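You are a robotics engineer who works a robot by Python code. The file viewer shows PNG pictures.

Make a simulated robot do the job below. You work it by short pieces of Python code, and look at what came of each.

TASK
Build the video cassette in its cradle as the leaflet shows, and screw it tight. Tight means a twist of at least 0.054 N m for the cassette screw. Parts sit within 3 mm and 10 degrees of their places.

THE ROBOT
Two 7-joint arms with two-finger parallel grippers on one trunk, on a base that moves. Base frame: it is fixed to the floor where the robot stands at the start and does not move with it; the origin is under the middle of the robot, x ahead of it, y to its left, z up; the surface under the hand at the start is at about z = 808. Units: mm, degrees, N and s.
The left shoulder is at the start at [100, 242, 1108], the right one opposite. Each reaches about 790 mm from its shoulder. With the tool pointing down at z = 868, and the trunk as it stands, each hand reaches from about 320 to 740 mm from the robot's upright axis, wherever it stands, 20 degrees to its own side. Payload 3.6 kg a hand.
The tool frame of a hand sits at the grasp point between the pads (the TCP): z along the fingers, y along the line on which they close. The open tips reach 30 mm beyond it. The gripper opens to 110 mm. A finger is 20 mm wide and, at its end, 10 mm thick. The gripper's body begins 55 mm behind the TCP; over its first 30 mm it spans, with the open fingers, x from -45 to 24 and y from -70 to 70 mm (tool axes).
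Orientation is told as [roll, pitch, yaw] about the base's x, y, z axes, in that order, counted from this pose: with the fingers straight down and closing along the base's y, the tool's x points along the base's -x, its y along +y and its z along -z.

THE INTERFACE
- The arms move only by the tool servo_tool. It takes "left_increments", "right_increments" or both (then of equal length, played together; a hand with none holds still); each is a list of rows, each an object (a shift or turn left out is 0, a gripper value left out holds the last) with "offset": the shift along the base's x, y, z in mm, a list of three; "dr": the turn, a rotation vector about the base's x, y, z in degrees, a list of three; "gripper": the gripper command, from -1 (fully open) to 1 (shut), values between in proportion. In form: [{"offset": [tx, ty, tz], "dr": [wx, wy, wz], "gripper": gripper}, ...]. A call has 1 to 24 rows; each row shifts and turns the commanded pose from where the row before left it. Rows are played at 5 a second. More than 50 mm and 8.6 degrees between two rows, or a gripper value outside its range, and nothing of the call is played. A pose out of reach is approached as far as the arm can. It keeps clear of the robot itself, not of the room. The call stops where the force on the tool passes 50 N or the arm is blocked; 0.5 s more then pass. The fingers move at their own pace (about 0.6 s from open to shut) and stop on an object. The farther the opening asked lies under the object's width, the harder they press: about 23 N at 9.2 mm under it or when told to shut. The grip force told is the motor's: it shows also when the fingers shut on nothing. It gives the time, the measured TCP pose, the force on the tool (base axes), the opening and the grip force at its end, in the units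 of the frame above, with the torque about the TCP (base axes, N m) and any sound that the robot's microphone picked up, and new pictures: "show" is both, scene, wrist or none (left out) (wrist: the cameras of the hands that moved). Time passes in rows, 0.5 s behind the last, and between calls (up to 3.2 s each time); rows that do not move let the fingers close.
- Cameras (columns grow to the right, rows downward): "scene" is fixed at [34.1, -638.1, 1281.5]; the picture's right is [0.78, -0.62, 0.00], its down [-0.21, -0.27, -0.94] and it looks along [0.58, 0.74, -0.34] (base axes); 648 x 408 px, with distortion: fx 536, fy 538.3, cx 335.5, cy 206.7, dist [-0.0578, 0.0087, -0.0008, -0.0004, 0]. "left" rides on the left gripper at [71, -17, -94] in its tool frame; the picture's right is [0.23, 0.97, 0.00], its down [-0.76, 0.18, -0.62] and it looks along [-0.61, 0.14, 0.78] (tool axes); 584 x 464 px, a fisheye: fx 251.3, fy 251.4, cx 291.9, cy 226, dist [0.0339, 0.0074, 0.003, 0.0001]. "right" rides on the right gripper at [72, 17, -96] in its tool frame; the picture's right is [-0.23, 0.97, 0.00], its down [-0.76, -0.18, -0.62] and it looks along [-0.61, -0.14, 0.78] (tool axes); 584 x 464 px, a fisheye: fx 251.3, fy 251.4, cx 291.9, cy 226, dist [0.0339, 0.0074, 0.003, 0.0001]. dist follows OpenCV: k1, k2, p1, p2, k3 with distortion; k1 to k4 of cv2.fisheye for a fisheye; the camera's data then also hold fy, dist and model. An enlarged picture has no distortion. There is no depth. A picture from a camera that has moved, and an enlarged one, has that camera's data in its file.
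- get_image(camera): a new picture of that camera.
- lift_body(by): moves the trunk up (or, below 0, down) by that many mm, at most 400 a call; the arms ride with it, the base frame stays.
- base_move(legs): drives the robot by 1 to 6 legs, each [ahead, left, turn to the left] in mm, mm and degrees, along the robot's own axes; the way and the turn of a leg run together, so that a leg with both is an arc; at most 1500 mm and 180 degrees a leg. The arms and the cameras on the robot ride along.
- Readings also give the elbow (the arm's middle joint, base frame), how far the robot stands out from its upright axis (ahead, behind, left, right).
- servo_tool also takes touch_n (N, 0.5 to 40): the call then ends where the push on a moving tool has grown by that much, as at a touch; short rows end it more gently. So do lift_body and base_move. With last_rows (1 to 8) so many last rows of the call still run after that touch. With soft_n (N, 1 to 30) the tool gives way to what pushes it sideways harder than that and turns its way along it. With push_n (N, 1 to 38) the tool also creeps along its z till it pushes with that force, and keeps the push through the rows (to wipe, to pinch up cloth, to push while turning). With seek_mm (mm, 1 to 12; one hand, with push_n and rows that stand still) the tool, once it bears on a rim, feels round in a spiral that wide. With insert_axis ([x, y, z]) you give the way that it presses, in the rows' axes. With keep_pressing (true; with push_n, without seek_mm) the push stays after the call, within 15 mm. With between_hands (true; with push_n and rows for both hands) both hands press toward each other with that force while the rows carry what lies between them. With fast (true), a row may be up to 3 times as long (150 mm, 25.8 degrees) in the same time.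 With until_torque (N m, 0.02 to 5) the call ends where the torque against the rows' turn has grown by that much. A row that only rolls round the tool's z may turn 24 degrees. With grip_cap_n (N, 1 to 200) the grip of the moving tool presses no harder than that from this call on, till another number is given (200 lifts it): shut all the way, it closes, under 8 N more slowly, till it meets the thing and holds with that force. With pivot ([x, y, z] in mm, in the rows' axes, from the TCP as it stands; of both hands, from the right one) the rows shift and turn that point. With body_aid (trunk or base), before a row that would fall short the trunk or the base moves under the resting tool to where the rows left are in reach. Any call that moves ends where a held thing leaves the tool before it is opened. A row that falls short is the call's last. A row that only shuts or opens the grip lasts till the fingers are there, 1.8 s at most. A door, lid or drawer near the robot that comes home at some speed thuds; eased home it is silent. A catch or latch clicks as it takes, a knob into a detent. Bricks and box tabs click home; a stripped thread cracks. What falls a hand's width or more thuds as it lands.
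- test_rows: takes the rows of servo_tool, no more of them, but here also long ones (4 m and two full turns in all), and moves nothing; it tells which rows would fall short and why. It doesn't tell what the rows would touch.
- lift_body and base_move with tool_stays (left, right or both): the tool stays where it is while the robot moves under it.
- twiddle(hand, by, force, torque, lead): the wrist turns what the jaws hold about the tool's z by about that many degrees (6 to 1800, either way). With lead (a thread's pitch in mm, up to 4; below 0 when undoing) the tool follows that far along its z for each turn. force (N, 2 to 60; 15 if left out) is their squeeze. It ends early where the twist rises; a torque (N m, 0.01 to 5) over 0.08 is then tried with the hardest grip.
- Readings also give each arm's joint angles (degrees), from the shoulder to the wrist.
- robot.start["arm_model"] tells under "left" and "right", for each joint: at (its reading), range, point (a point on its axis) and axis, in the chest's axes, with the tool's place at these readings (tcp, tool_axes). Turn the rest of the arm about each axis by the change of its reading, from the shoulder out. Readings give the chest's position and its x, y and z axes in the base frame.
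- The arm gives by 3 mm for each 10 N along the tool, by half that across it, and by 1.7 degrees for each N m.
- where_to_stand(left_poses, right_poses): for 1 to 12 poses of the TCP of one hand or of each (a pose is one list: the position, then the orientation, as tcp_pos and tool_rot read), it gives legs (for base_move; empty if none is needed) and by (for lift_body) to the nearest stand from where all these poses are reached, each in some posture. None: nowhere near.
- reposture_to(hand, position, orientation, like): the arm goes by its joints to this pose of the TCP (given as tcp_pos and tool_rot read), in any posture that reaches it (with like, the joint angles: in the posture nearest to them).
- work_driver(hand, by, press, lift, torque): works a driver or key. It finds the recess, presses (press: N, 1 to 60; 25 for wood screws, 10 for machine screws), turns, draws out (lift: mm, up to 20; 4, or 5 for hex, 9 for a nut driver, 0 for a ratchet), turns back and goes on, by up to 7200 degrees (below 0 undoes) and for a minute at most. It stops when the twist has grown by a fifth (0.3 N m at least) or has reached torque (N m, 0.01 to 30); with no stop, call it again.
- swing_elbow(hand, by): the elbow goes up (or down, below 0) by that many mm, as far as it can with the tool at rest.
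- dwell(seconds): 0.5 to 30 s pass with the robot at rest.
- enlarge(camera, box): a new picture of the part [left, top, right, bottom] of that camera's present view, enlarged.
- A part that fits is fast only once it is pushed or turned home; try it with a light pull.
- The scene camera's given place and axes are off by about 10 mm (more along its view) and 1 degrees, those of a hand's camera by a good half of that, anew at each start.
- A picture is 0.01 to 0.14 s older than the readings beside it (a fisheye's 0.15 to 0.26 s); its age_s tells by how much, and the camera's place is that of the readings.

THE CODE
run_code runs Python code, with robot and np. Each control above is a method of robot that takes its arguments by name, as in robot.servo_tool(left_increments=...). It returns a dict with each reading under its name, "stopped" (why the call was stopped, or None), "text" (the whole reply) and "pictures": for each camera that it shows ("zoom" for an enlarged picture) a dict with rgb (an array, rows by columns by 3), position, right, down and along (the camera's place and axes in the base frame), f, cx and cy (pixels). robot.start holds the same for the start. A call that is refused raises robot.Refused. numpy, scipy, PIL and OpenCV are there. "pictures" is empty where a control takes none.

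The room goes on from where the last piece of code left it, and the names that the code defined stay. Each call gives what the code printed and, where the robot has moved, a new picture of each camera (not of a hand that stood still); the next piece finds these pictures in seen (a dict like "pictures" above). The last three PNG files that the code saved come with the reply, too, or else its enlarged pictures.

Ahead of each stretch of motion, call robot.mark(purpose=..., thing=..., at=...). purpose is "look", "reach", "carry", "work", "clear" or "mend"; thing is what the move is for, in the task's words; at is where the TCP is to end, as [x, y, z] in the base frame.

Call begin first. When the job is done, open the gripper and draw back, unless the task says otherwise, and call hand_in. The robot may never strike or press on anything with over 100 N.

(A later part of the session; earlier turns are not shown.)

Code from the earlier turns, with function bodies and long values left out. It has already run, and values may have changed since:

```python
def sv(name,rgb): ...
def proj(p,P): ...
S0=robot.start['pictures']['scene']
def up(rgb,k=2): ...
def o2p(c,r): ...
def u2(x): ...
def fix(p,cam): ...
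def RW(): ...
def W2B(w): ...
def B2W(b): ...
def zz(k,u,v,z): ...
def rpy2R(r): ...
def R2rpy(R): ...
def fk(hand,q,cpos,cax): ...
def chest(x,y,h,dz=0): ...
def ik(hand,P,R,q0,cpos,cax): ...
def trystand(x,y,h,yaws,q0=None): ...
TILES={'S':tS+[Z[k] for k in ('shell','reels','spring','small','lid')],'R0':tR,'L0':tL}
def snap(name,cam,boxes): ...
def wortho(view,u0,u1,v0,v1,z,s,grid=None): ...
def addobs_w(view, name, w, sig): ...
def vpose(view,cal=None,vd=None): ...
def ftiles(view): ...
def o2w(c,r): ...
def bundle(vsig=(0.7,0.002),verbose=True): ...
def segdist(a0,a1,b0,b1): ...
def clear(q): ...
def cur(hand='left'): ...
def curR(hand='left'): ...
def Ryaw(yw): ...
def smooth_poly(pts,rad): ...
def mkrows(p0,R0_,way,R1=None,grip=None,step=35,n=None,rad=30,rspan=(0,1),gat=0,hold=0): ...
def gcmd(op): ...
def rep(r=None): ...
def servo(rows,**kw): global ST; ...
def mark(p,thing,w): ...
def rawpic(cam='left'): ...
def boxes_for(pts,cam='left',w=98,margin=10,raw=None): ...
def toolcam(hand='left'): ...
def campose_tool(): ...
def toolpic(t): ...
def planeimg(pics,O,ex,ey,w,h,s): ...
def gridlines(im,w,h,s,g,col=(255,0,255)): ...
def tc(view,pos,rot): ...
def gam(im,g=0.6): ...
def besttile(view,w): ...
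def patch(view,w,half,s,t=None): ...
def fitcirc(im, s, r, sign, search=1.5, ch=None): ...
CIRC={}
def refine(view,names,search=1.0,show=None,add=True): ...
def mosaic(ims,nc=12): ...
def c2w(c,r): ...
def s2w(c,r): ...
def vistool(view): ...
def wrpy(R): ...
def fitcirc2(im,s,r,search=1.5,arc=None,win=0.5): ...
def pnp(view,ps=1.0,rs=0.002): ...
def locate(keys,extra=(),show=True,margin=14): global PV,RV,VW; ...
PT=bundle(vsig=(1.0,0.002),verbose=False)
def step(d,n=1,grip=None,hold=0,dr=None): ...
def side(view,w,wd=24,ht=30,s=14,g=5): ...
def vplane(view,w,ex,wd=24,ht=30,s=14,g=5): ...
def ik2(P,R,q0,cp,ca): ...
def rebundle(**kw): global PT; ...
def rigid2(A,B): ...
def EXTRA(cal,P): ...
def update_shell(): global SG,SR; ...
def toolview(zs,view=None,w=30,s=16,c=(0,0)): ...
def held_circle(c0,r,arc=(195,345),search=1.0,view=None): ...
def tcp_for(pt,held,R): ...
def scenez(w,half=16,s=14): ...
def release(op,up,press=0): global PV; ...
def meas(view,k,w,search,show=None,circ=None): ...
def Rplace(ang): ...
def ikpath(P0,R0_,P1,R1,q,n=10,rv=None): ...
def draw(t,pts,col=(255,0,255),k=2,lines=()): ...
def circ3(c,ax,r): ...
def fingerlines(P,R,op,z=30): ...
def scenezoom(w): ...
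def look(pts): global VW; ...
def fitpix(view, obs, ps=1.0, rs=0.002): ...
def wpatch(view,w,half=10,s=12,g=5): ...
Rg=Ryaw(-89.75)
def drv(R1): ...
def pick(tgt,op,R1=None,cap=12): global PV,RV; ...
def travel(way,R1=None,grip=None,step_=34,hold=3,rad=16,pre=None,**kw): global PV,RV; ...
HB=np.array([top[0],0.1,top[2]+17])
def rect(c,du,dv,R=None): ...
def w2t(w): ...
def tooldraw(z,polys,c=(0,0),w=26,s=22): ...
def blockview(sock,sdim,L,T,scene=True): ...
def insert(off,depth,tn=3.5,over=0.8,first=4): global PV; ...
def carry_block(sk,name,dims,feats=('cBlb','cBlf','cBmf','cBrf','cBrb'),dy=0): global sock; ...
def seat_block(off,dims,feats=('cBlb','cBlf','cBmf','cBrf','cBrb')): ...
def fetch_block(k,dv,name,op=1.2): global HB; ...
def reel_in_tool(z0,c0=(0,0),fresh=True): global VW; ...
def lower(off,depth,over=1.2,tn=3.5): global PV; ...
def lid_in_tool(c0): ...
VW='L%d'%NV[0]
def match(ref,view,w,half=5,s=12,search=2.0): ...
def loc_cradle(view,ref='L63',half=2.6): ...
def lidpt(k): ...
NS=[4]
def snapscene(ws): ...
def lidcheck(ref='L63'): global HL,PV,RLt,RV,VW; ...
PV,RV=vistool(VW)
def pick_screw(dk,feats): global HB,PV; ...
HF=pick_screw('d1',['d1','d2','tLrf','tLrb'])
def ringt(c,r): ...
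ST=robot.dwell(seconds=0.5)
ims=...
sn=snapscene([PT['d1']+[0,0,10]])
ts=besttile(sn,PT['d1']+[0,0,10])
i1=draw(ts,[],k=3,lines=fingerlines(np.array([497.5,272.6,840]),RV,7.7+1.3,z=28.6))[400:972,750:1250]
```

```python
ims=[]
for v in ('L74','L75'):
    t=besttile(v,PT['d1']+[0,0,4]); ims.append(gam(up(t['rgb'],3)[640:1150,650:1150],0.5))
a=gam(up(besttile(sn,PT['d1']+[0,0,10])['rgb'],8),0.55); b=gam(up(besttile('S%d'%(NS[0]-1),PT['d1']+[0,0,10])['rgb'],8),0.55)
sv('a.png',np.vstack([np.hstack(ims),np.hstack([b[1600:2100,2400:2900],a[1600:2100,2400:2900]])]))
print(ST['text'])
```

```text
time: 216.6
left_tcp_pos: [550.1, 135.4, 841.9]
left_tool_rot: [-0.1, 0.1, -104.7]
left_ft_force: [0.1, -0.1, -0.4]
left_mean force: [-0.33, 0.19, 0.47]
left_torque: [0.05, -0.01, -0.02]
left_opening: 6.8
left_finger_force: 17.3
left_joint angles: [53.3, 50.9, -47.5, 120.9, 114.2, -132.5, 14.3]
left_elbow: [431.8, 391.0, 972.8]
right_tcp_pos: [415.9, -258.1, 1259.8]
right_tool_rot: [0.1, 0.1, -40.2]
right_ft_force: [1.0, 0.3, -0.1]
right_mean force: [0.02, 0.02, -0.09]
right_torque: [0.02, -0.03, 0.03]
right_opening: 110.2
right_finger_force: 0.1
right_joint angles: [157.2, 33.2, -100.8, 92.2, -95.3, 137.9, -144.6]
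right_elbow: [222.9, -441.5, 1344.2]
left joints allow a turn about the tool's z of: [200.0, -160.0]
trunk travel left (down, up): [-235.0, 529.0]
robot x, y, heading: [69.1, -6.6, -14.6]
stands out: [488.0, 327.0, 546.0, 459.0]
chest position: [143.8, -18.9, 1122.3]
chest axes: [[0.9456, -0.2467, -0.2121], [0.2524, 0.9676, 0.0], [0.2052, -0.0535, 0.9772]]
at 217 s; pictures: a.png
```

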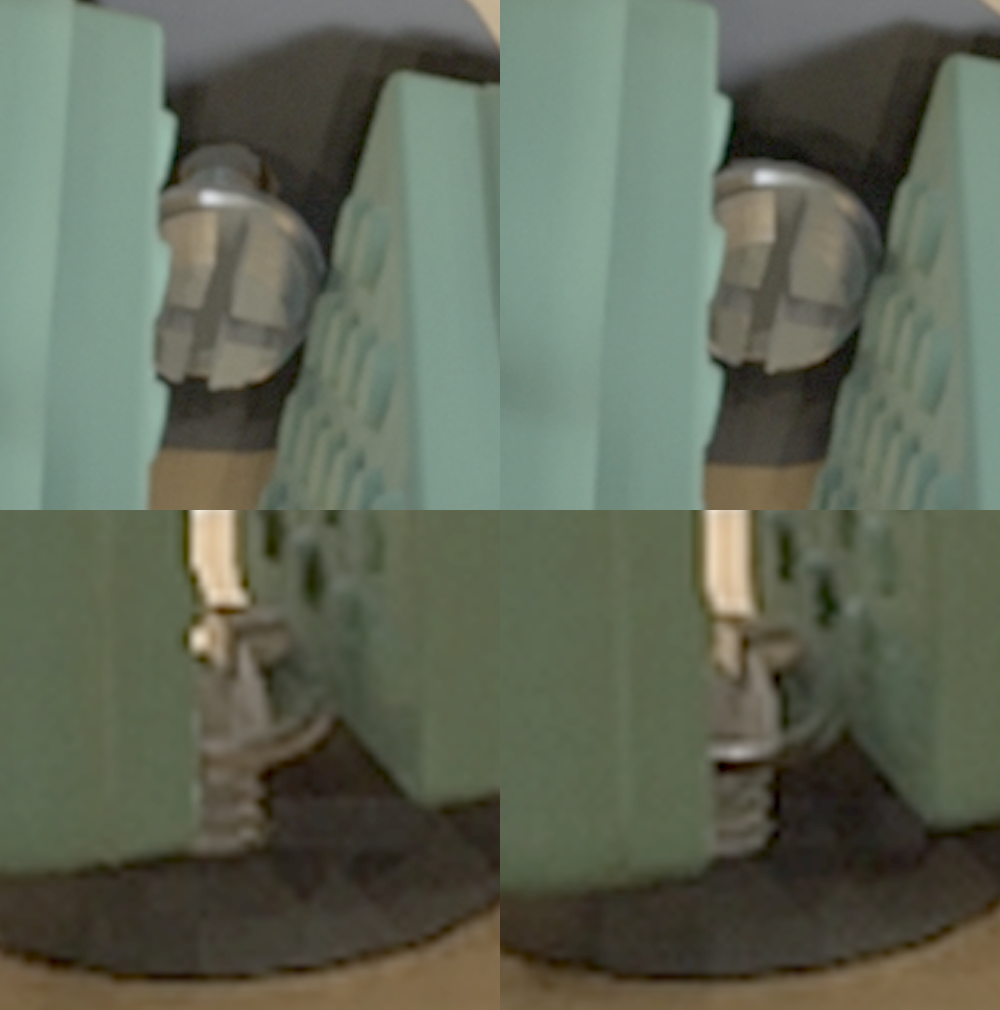

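```python
PV=np.array([497.6,272.5,840.0]); HF=np.array([0.5,0,27.5]); SL=8.4
def carry_screw(k,name,feats,gap=3.0):
    global hole
    hole=PT['t'+k]; hov=tcp_for(hole+[0,0,gap],HF+[0,0,SL],Rg)
    mark('carry',name,hov-[0,0,gap+5])
    travel([[PV[0],PV[1],hov[2]+16],hov+[0,0,16],hov],Rg,rad=12,pre=[[0,0,1.2],[0,0,2.5],[0,0,4]],step_=26,hold=4)
    locate(feats,extra=[hole,hole+[0,0,10]])
    screwview()
def screwview():
    h=w2t(hole); tip=HF+[0,0,SL]; print('hole in tool',h,'offset',hole-(PV+B2W(RV@tip)))
    sv('a.png',np.hstack([tooldraw(HF[2],[(ringt(HF,4),(0,255,0)),(ringt(tip,1.5),(255,255,0)),(ringt(h,4.6),(0,255,255))],c=(3,0),w=24,s=24),scenez(hole+[0,0,6],half=12,s=24)]))
carry_screw('Lrb','first screw',['tLrf','tLmf','tLrb','d2','d3'])
```

```text
t 219.7 W [479.08 322.12 877.9 ] rot [ -0.1   0.1 -89.8] F [-0.83  0.4  -0.4 ] T [ 0.01 -0.04  0.04] open 6.8 gf 16.8 stop None
    ["left joints allow a turn about the tool's z of: [200.0, -170.0]"]
   aim [479.56 322.33 876.32]
L76 vis [479.83 321.59 878.19] [ -0.05   0.05 -89.65] | reading-vis [-0.75  0.52 -0.29] | cam corr [0.62 0.17 0.66] [-0.03 -0.01 -0.03] {'tLrf': 0.2, 'tLmf': 0.2}
hole in tool [ 1.2  -0.22 40.77] offset [-0.23  0.7  -4.87]
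at 220 s; pictures: scene, left, m.png, a.png
```

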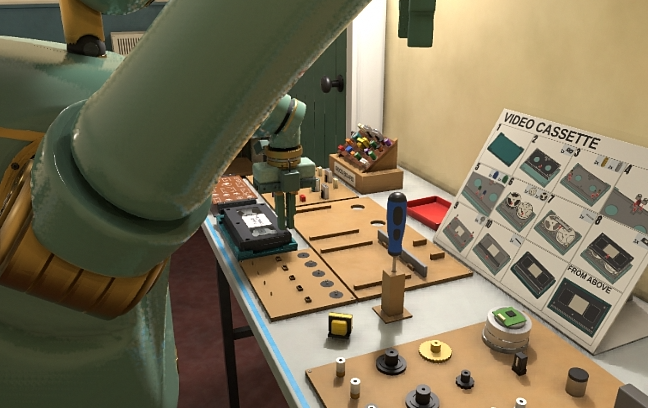

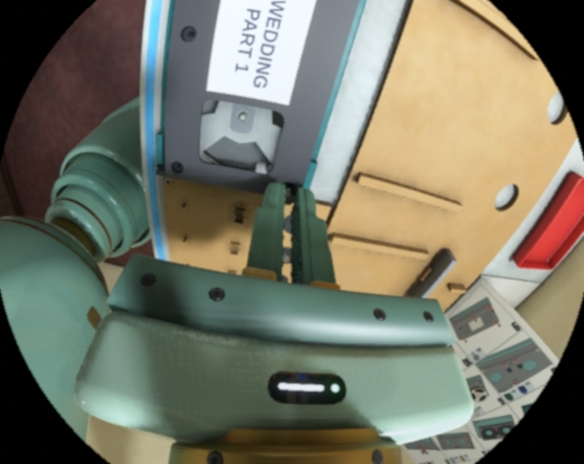

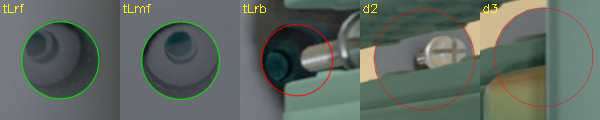

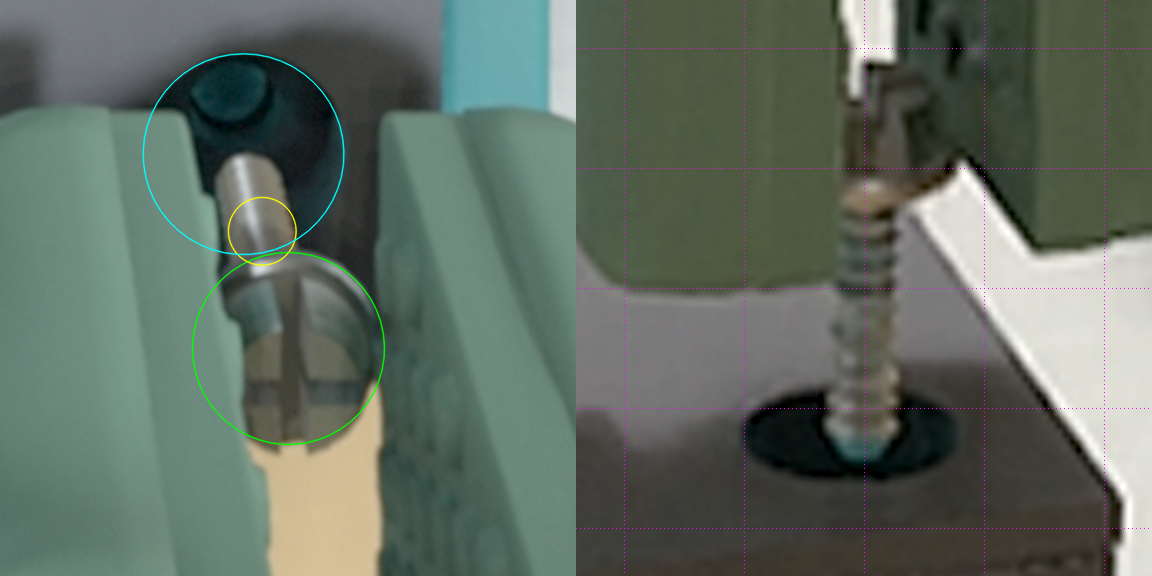

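```python
import inspect
SL=12.4
hole=PT['tLrb']
locate(['tLrb','tLrf','tLmf','tLlb'],extra=[hole,hole+[0,0,10]],show=False)
screwview()
sv('b.png',robot.get_image(camera='left')['pictures']['left']['rgb'])
sv('c.png',robot.get_image(camera='scene')['pictures']['scene']['rgb'])
```

```text
L77 vis [479.83 321.6  878.2 ] [ -0.05   0.05 -89.65] | reading-vis [-0.75  0.52 -0.3 ] | cam corr [0.63 0.17 0.67] [-0.03 -0.01 -0.03] {'tLrf': 0.2, 'tLmf': 0.2}
hole in tool [ 1.2  -0.22 40.78] offset [-0.23  0.7  -0.88]
at 220 s; pictures: a.png, b.png, c.png
```

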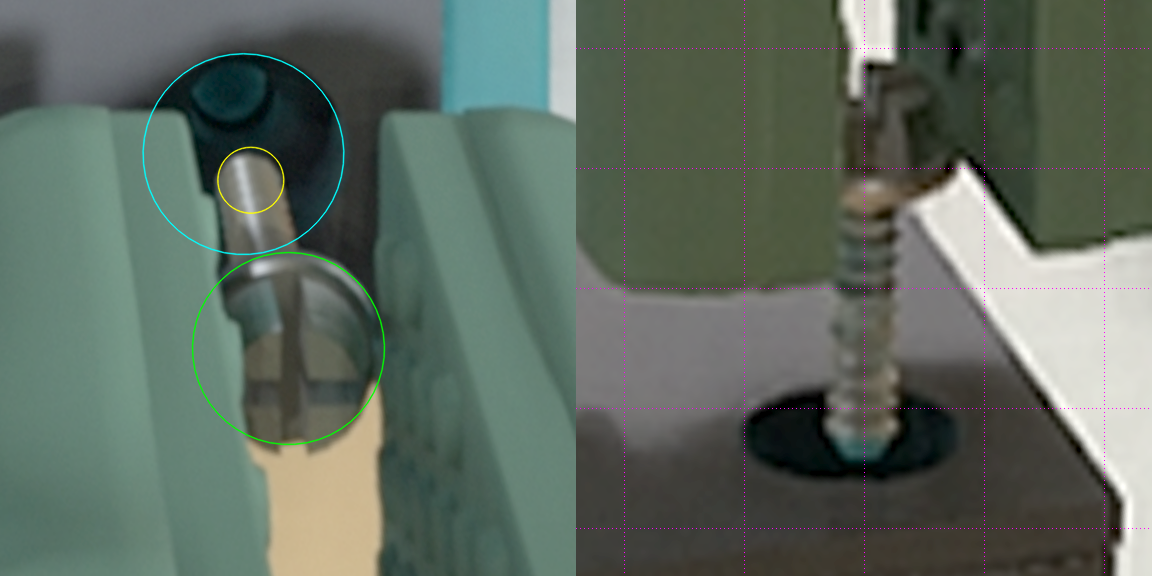

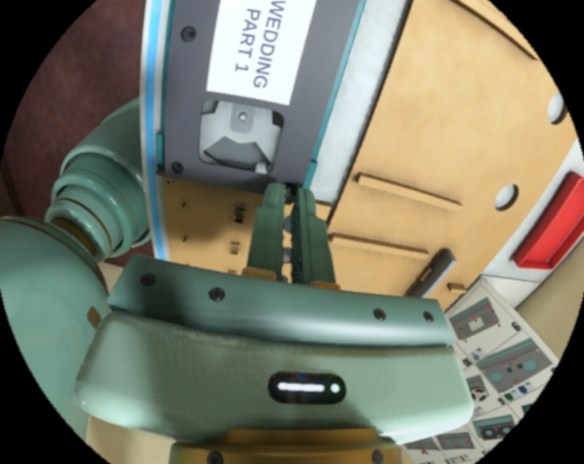

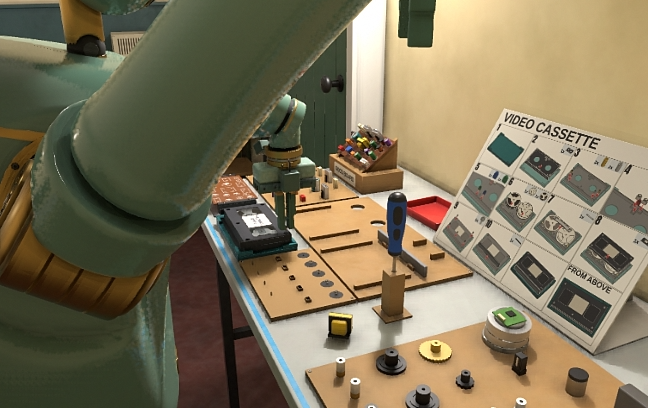

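```python
mark('carry','first screw',PV+[-0.3,0.6,-8])
rows=step([-0.3,0.55,-1.0],1,hold=1)+step([0,0,-3.5],2)+step([0,0,-5.0],4,hold=2)
servo(rows,touch_n=3.0)
print(ST['stopped'],ST['left_tcp_pos'],ST['left_ft_force'])
locate(['tLrf','tLmf','tLlb'],extra=[hole,hole+[0,0,10]],show=False)
screwview()
```

```text
t 221.7 W [477.92 323.77 873.  ] rot [ -0.1   0.1 -89.8] F [0.1  0.03 0.7 ] T [-0.    0.01  0.  ] open 6.8 gf 17.0 stop stopped in row 7 (left hand): the force on the tool changed by as much as was asked; the commanded pose now lies on the row's line, as far along as the tool got
    ["left joints allow a turn about the tool's z of: [200.0, -170.0]", "stopped in row 7 (left hand): the force on the tool changed by as much as was asked; the commanded pose now lies on the row's line, as far along as the tool got"]
stopped in row 7 (left hand): the force on the tool changed by as much as was asked; the commanded pose now lies on the row's line, as far along as the tool got [545.1, 190.0, 873.0] [0.1, 0.0, 0.7]
L78 vis [479.81 322.39 871.81] [ -0.11   0.03 -89.67] | reading-vis [-1.89  1.38  1.19] | cam corr [-0.07 -0.35  0.18] [-0.01  0.01  0.02] {'tLrf': 0.1, 'tLmf': 0.1}
hole in tool [ 0.41 -0.18 34.39] offset [-0.17 -0.09  5.51]
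at 222 s; pictures: scene, left, a.png
```

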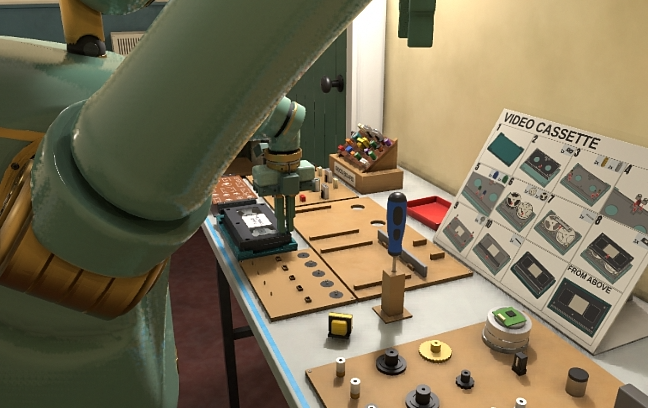

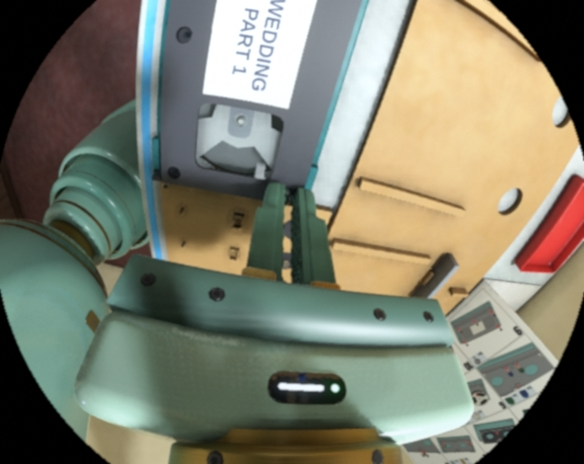

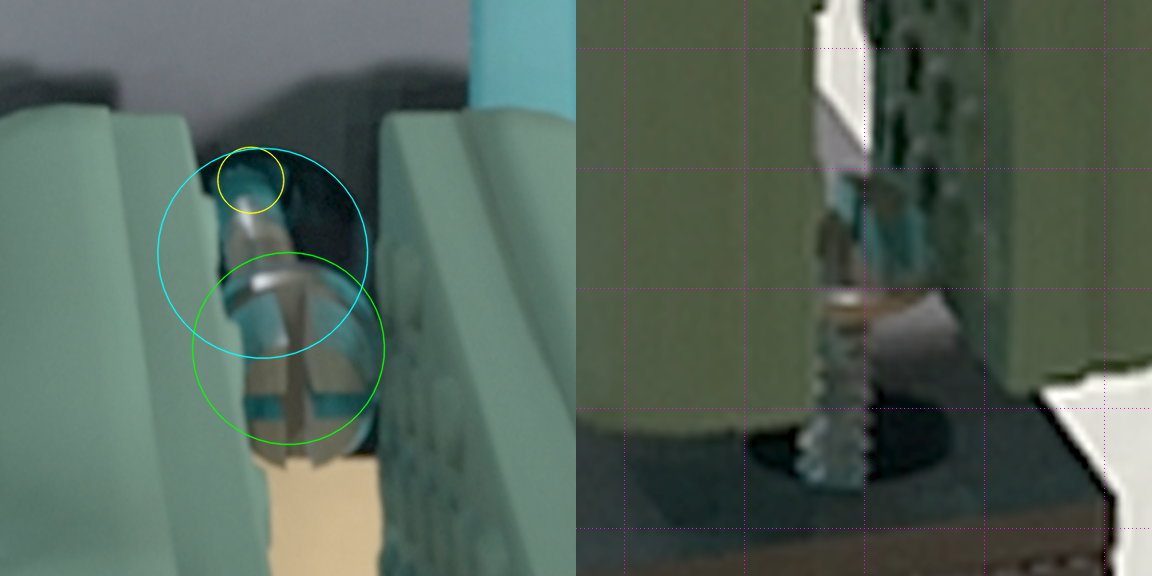

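```python
t=scenezoom(hole+[0,0,4]); print(t['rgb'].shape)
im=t['rgb']; u,v=proj(t,W2B(hole+[0,0,4])); u=int(u); v=int(v)
sv('a.png',up(gam(im[max(v-90,0):v+70,u-90:u+90],0.55),5))
raw=rawpic()
ts=[toolpic(t) for t in TILES[VW]]
ims=[]
for z in [34.4,38.4,40]:
    ims.append(gridlines(gam(planeimg(ts,[0,0,z],[0,1,0],[-1,0,0],14,14,36),0.45),14,14,36,1))
sv('b.png',np.hstack(ims))
```

```text
(411, 648, 3)
at 222 s; pictures: a.png, b.png
```

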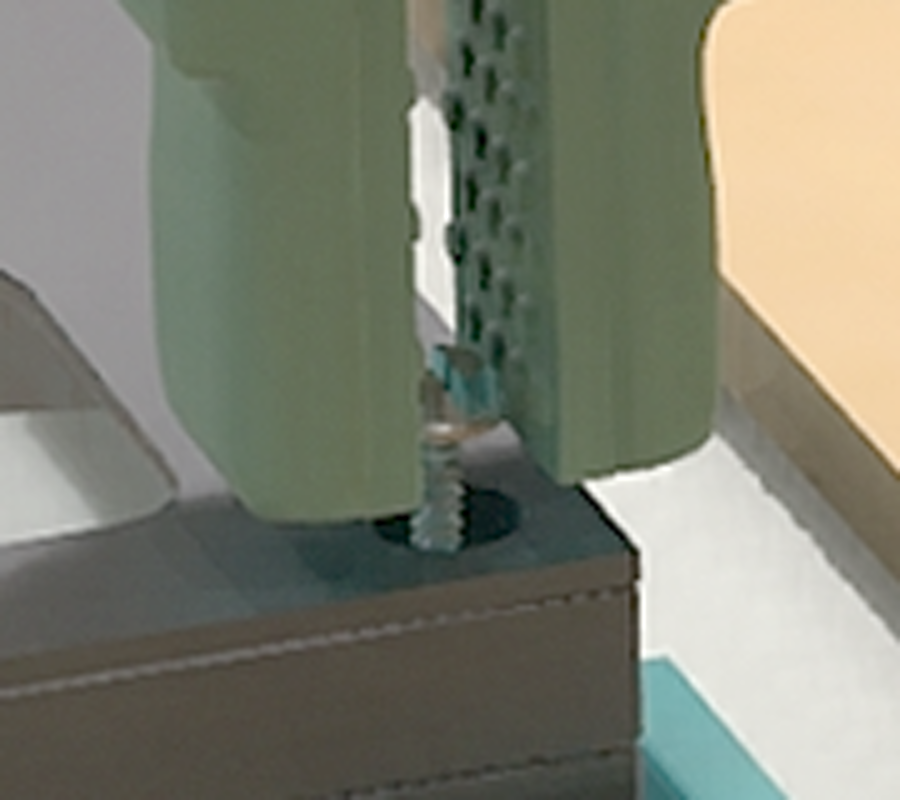

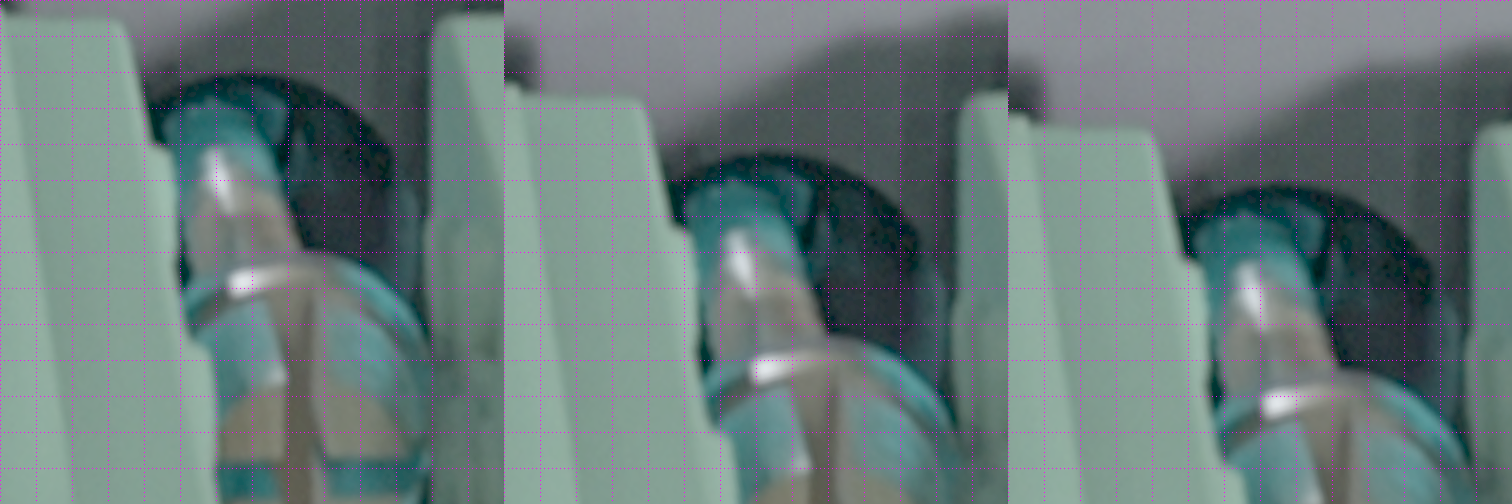

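```python
print(list(CIRC.keys()))
print([k for k in PT.keys()])
t=scenezoom(hole+[0,0,4])
def fing(P,R,op):
    L=[]
    for s_ in (-1,1):
        c=[[-10,s_*op/2,28.6],[10,s_*op/2,28.6],[10,s_*(op/2+10),28.6],[-10,s_*(op/2+10),28.6],[-10,s_*op/2,28.6],[-10,s_*op/2,10]]
        L.append([P+B2W(R@np.array(x)) for x in c])
    return L
rim=[hole+[4.62*np.cos(a),4.62*np.sin(a),0] for a in np.linspace(0,2*np.pi,30)]
u,v=proj(t,W2B(hole+[0,0,4])); u=int(u); v=int(v)
a=draw(t,[],k=5,lines=fing(PV,RV,6.8)+[rim])[(v-70)*5:(v+50)*5,(u-75)*5:(u+75)*5]
b=draw(t,[],k=5,lines=fing(cur(),RV,6.8)+[rim])[(v-70)*5:(v+50)*5,(u-75)*5:(u+75)*5]
sv('a.png',np.hstack([a,b]))
```

```text
['W1', 'W2', 'Y1', 'Y2', 'd1', 'd2', 'd3', 'd4', 'd5', 'Llf', 'Llb', 'Lmf', 'Lrf', 'Lrb', 'Blf', 'Blb', 'Bmf', 'Brf', 'Brb', 'Hl', 'Hr', 'cBlb', 'cBlf', 'cBmf', 'cBrf', 'cBrb', 'cHl', 'cHr', 'bs1', 'bs2', 'bs3', 'bs4', 'sp1', 'sp2', 'tLlf', 'tLlb', 'tLmf', 'tLrf', 'tLrb']
['Blb', 'Blf', 'Bmf', 'Brb', 'Brf', 'Cbl2', 'Cbr2', 'Cfl2', 'Cfr2', 'Clb', 'Clf', 'Clf3', 'Crb', 'Crf', 'Crf3', 'Hl', 'Hr', 'Llb', 'Llf', 'Lmf', 'Lrb', 'Lrf', 'W1', 'W2', 'Y1', 'Y2', 'bs1', 'bs2', 'bs3', 'bs4', 'd1', 'd2', 'd3', 'd4', 'd5', 'drvhole', 'n1', 'n2', 'pWl', 'pWr', 'pYl', 'pYr', 'sp1', 'cBlb', 'cBlf', 'cBmf', 'cBrf', 'cBrb', 'cHl', 'cHr', 'cpWl', 'cpWr', 'cpYl', 'cpYr', 'cswl', 'cswr', 'csred', 'csgreen', 'csblue', 'sp2', 'k1', 'k2', 'k3', 'k4', 'k5', 'k6', 'tLlf', 'tLlb', 'tLmf', 'tLrf', 'tLrb']
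at 222 s; pictures: a.png
```

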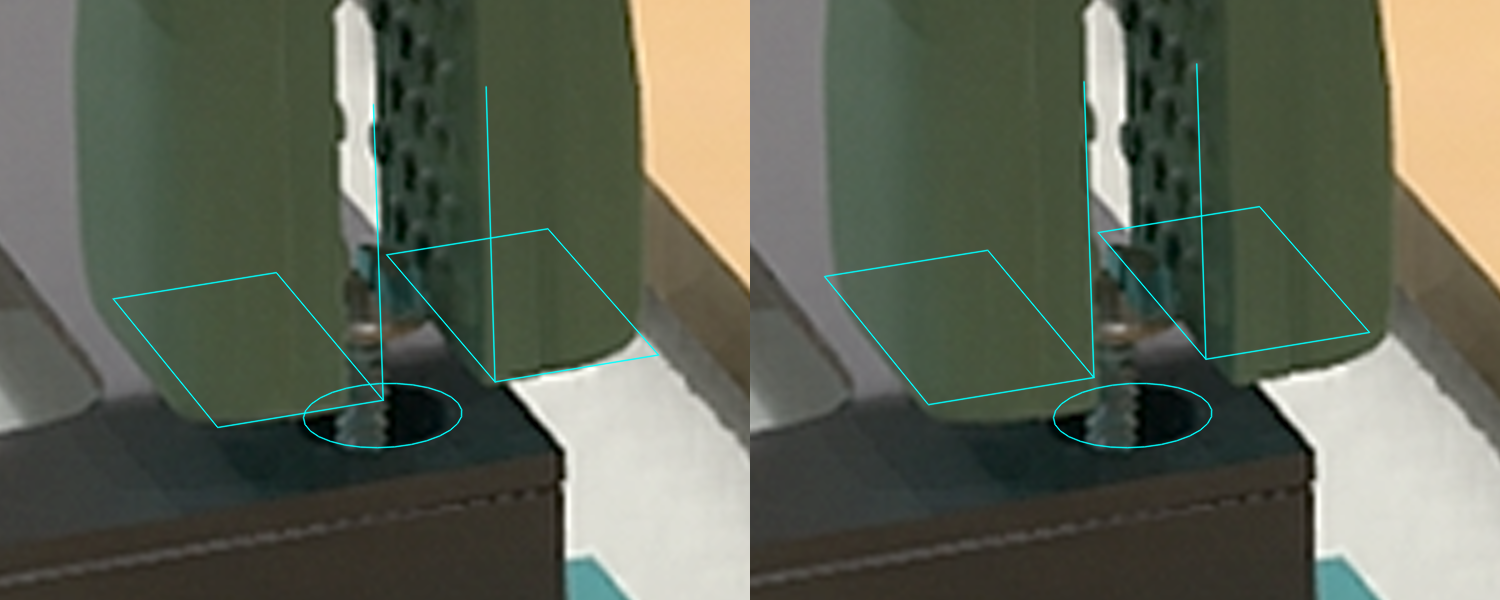

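```python
raw=rawpic()
for k in ['tLrf','tLmf','tLlb','tLlf','tLrb','bs1','bs2','bs3','bs4','sp1','sp2','d1','d2','k1','k2','k3','k4','k5','k6','W1','W2','Y1','Y2']:
    print(k,np.round(PT[k],1),np.round(proj(raw,W2B(PT[k]))),CIRC.get(k))
locate(['tLrf','tLmf','tLlb','tLlf'],extra=[hole,hole+[0,0,10]]+[PT['k%d'%i] for i in range(1,7)],show=True)
print(loc_cradle(VW))
screwview()
```

```text
tLrf [402.6 322.4 837.4] [166. 164.] (4.6, 1)
tLmf [403.5 406.9 837.4] [176.  10.] (4.6, 1)
tLlb [478.5 491.8 837.4] [ 380. -121.] (4.6, 1)
tLlf [401.5 491.4 837.4] [ 208. -152.] (4.6, 1)
tLrb [479.6 322.8 837.4] [293. 187.] (4.6, 1)
bs1 [382.4 291.7 808.4] [159. 180.] (2.6, 0)
bs2 [518.2  93.  808.5] [280. 333.] (2.6, 0)
bs3 [530.9 512.9 808.5] [457. -82.] (2.6, 0)
bs4 [753.1  94.3 808.5] [425. 339.] (2.6, 0)
sp1 [729.6 238.6 821. ] [479. 290.] (3.85, 0)
sp2 [730.  148.6 821. ] [437. 329.] (3.85, 0)
d1 [497.3 272.7 808.3] [300. 226.] (11.85, 1)
d2 [497.6 232.6 808.3] [289. 260.] (11.85, 1)
k1 [496.6 508.9 819.3] [ 410. -114.] None
k2 [466.8 508.8 819.3] [ 355. -135.] None
k3 [406.9 508.4 819.3] [ 237. -156.] None
k4 [376.9 508.3 819.3] [ 181. -156.] None
k5 [376.9 476.7 819.3] [ 167. -106.] None
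k6 [377.5 336.8 819.3] [143. 127.] None
W1 [397.3 272.  825.2] [170. 217.] (1.6, 1)
W2 [397.5 232.1 825.2] [174. 254.] (1.6, 1)
Y1 [397.8 192.  825.3] [178. 282.] (1.6, 1)
Y2 [398.  152.1 825.3] [182. 304.] (1.6, 1)
L79 vis [479.81 322.4  871.81] [ -0.11   0.03 -89.67] | reading-vis [-1.89  1.38  1.19] | cam corr [-0.07 -0.35  0.18] [-0.01  0.01  0.02] {'tLrf': 0.1, 'tLmf': 0.1}
k1 None; k2 None; k3 None; k4 None; k5 None; k6 (array([-1.19, -0.13,  0.  ]), 0.55); {'tLrf': 0.1, 'tLmf': 0.1}
(array([479.81, 322.4 , 871.81]), array([[ 0.25,  0.97, -0.  ],
       [ 0.97, -0.25,  0.  ],
       [ 0.  , -0.  , -1.  ]]))
hole in tool [ 0.41 -0.18 34.39] offset [-0.17 -0.09  5.51]
at 222 s; pictures: m.png, a.png
```

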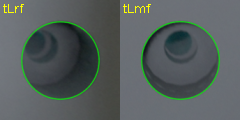

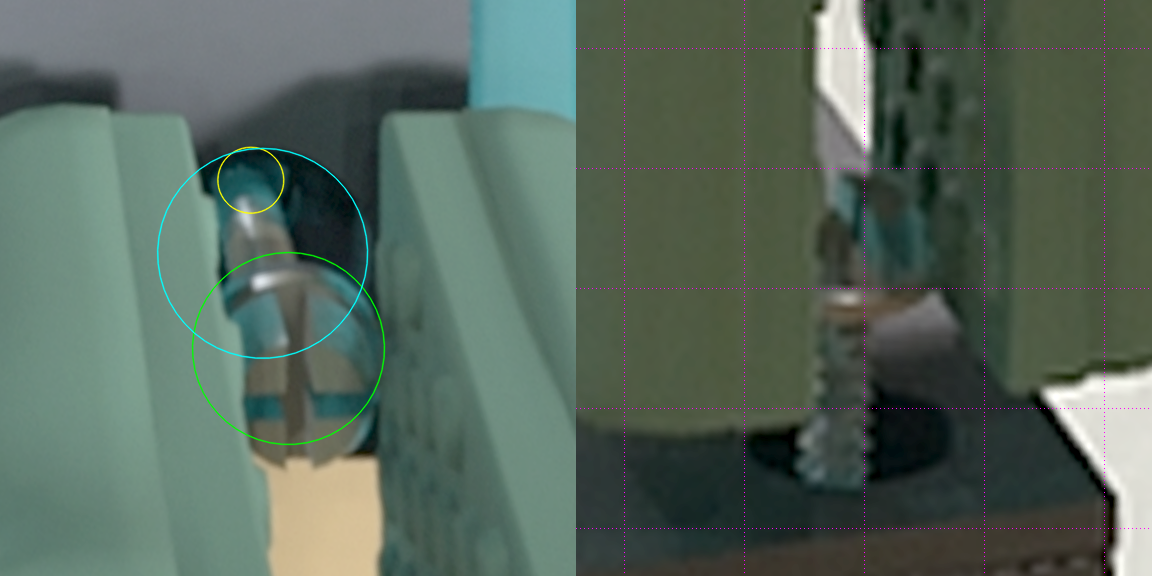

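```python
ST=robot.dwell(seconds=0.6); rep()
locate(['tLrf','tLmf'],extra=[hole,hole+[0,0,10]],show=False)
screwview()
```

```text
t 222.3 W [477.89 323.87 873.  ] rot [ -0.1   0.1 -89.8] F [0.34 0.3  0.  ] T [-0.02 -0.01 -0.02] open 6.8 gf 16.7 stop None
L80 vis [479.34 322.81 872.23] [ -0.11   0.04 -89.65] | reading-vis [-1.45  1.06  0.77] | cam corr [-0.46  0.06  0.62] [0.01 0.02 0.02] {'tLrf': 0.1, 'tLmf': 0.2}
hole in tool [-0.01  0.29 34.81] offset [ 0.3  -0.51  5.09]
at 222 s; pictures: scene, a.png
```

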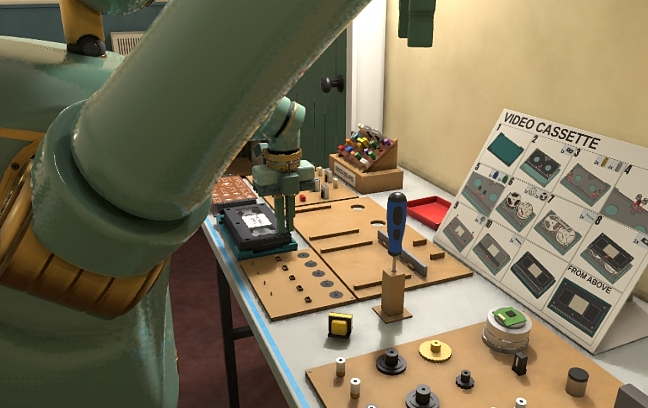

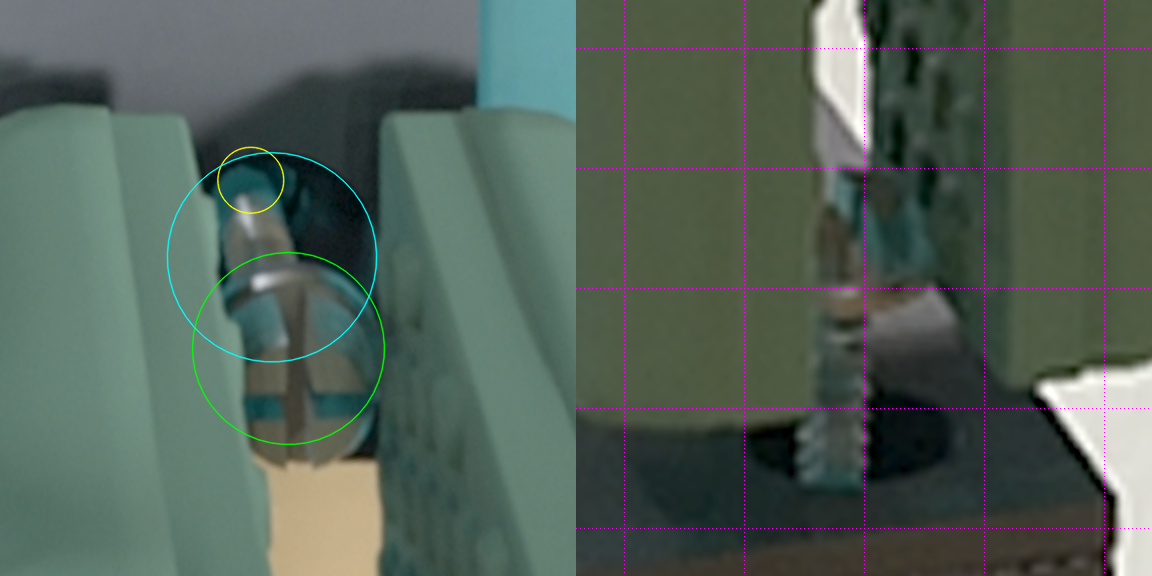

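```python
rows=step([0.35,-0.35,0],1,hold=1)+step([0,0,-2.4],4,hold=3)
servo(rows,touch_n=4.0)
ST=robot.dwell(seconds=0.5); rep()
HF=np.array([0.3,0.05,26.8])
locate(['tLrf','tLmf'],extra=[hole,hole+[0,0,10]],show=False)
screwview()
```

```text
t 223.8 W [478.17 322.81 873.1 ] rot [ -0.1   0.1 -89.8] F [-0.35 -0.61  2.1 ] T [-0.    0.01  0.02] open 6.8 gf 16.6 stop stopped in row 5 (left hand): the force on the tool changed by as much as was asked; the commanded pose now lies on the row's line, as far along as the tool got
    ["left joints allow a turn about the tool's z of: [200.0, -170.0]", "stopped in row 5 (left hand): the force on the tool changed by as much as was asked; the commanded pose now lies on the row's line, as far along as the tool got"]
t 224.3 W [477.9  323.05 873.1 ] rot [ -0.1   0.1 -89.8] F [ 0.85 -0.08  1.2 ] T [-0.01 -0.02  0.01] open 6.8 gf 17.3 stop None
L81 vis [479.33 322.43 871.81] [ -0.08   0.01 -89.69] | reading-vis [-1.43  0.61  1.29] | cam corr [-0.45  0.07  0.64] [-0.    0.02 -0.  ] {'tLrf': 0.1, 'tLmf': 0.1}
hole in tool [ 0.39  0.28 34.39] offset [0.23 0.09 4.81]
at 224 s; pictures: scene, a.png
```

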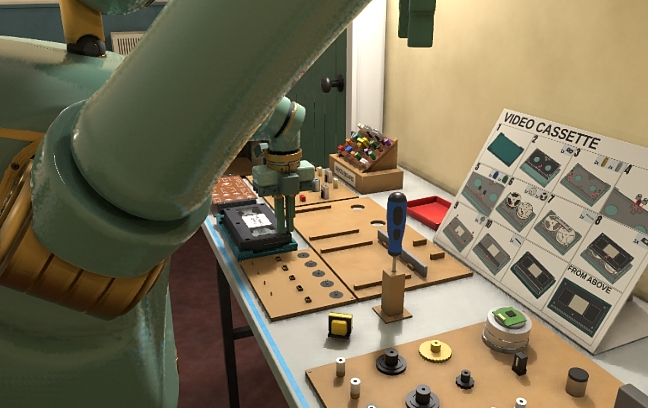

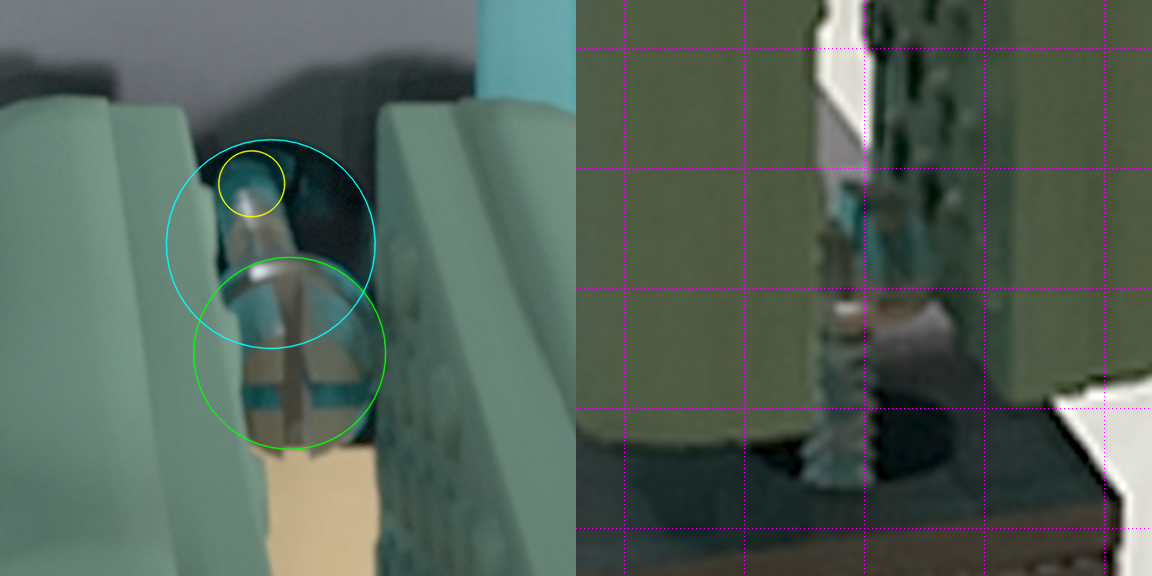

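```python
mark('work','first screw',PV+[0,0,-1])
ST=robot.twiddle(hand='left',by=360,force=10,torque=0.04,lead=1.06); print(ST['text'][:1500]); rep()
ST=robot.dwell(seconds=0.5); rep()
sv('b.png',scenez(hole+[0,0,6],half=14,s=24))
```

```text
time: 261.0
left_tcp_pos: [544.8, 189.6, 869.8]
left_tool_rot: [-0.2, 0.1, -83.7]
left_ft_force: [-0.3, 0.2, 2.4]
left_mean force: [0.07, 0.23, 2.57]
left_torque: [-0.02, -0.01, 0.0]
left_opening: 0.3
left_finger_force: 17.7
left_joint angles: [66.7, 67.2, -60.6, 125.3, 115.8, -115.9, 23.6]
left_elbow: [415.1, 446.8, 1045.2]
right_tcp_pos: [415.8, -258.1, 1259.8]
right_tool_rot: [0.1, 0.1, -40.2]
right_ft_force: [0.0, 0.4, 0.2]
right_mean force: [-0.05, -0.42, -0.06]
right_torque: [-0.02, 0.02, 0.0]
right_opening: 110.2
right_finger_force: 0.1
right_joint angles: [157.4, 33.2, -100.9, 92.1, -95.3, 138.1, -144.9]
right_elbow: [222.2, -441.1, 1340.9]
trunk travel left (down, up): [-234.0, 529.0]
robot x, y, heading: [69.1, -6.6, -14.6]
stands out: [474.0, 327.0, 592.0, 459.0]
chest position: [143.5, -19.9, 1121.0]
chest axes: [[0.9454, -0.2466, -0.2132], [0.2524, 0.9676, 0.0], [0.2063, -0.0538, 0.977]]
fingers rolled: 260.0
strokes: 4
stopped: the grip shut on nothing
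t 261.0 W [477.73 323.31 869.8 ] rot [ -0.2   0.1 -68.8] F [-0.34  0.12  2.4 ] T [-0.02 -0.01  0.  ] open 0.3 gf 17.7 stop the grip shut on nothing
    ['fingers rolled: 260.0', 'strokes: 4', 'stopped: the grip shut on nothing']
t 261.6 W [477.85 323.24 869.8 ] rot [ -0.1   0.1 -68.8] F [-0.28 -0.49  2.6 ] T [ 0.01  0.02 -0.02] open 0.3 gf 18.1 stop None
at 262 s; pictures: scene, left, b.png
```

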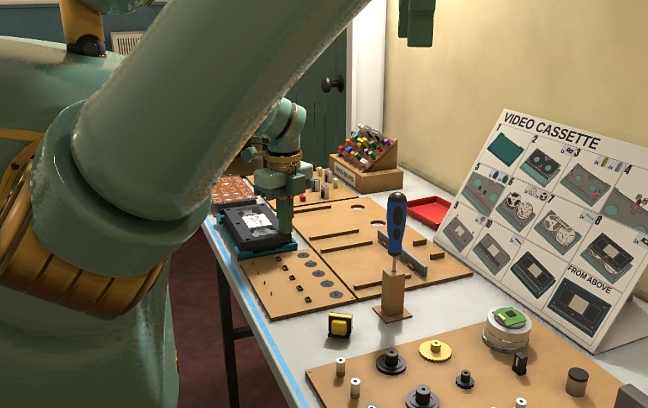

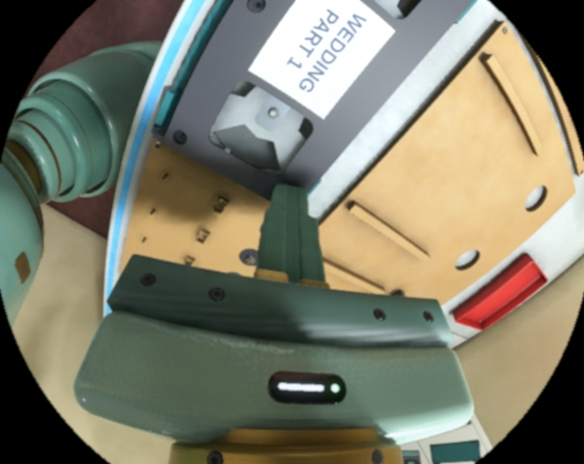

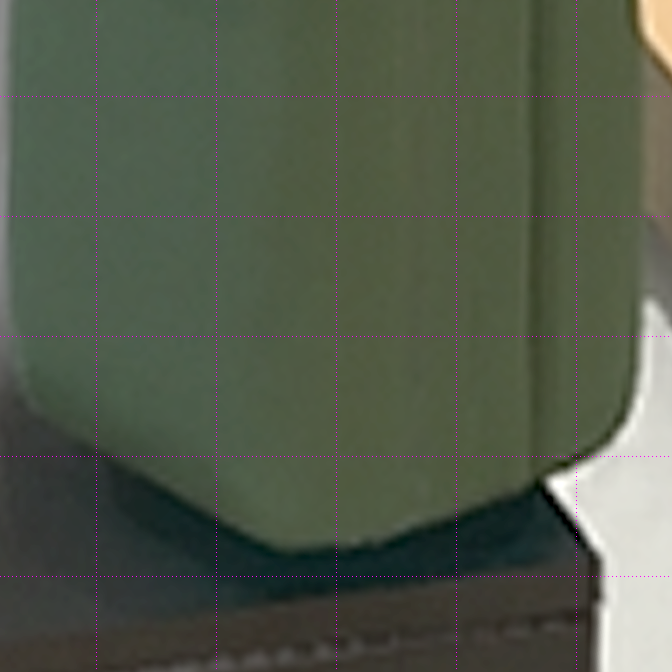

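```python
locate(['tLrf','tLmf'],extra=[hole,hole+[0,0,10]],show=False)
z=robot.enlarge(camera='left',box=[150,90,430,310])['pictures']['zoom']['rgb']
sv('a.png',up(gam(z,0.7),2))
f=fix(S0,'scene'); u,v=proj(f,W2B(hole))
z=robot.enlarge(camera='scene',box=[u-80,v-40,u+80,v+60])['pictures']['zoom']['rgb']
sv('b.png',up(gam(z,0.7),2))
```

```text
L82 vis [479.3  322.77 867.79] [ -0.22   0.24 -68.89] | reading-vis [-1.45  0.47  2.01] | cam corr [-0.15  0.53 -0.24] [ 0.02 -0.   -0.01] {'tLrf': 0.0}
at 262 s; pictures: a.png, b.png
```

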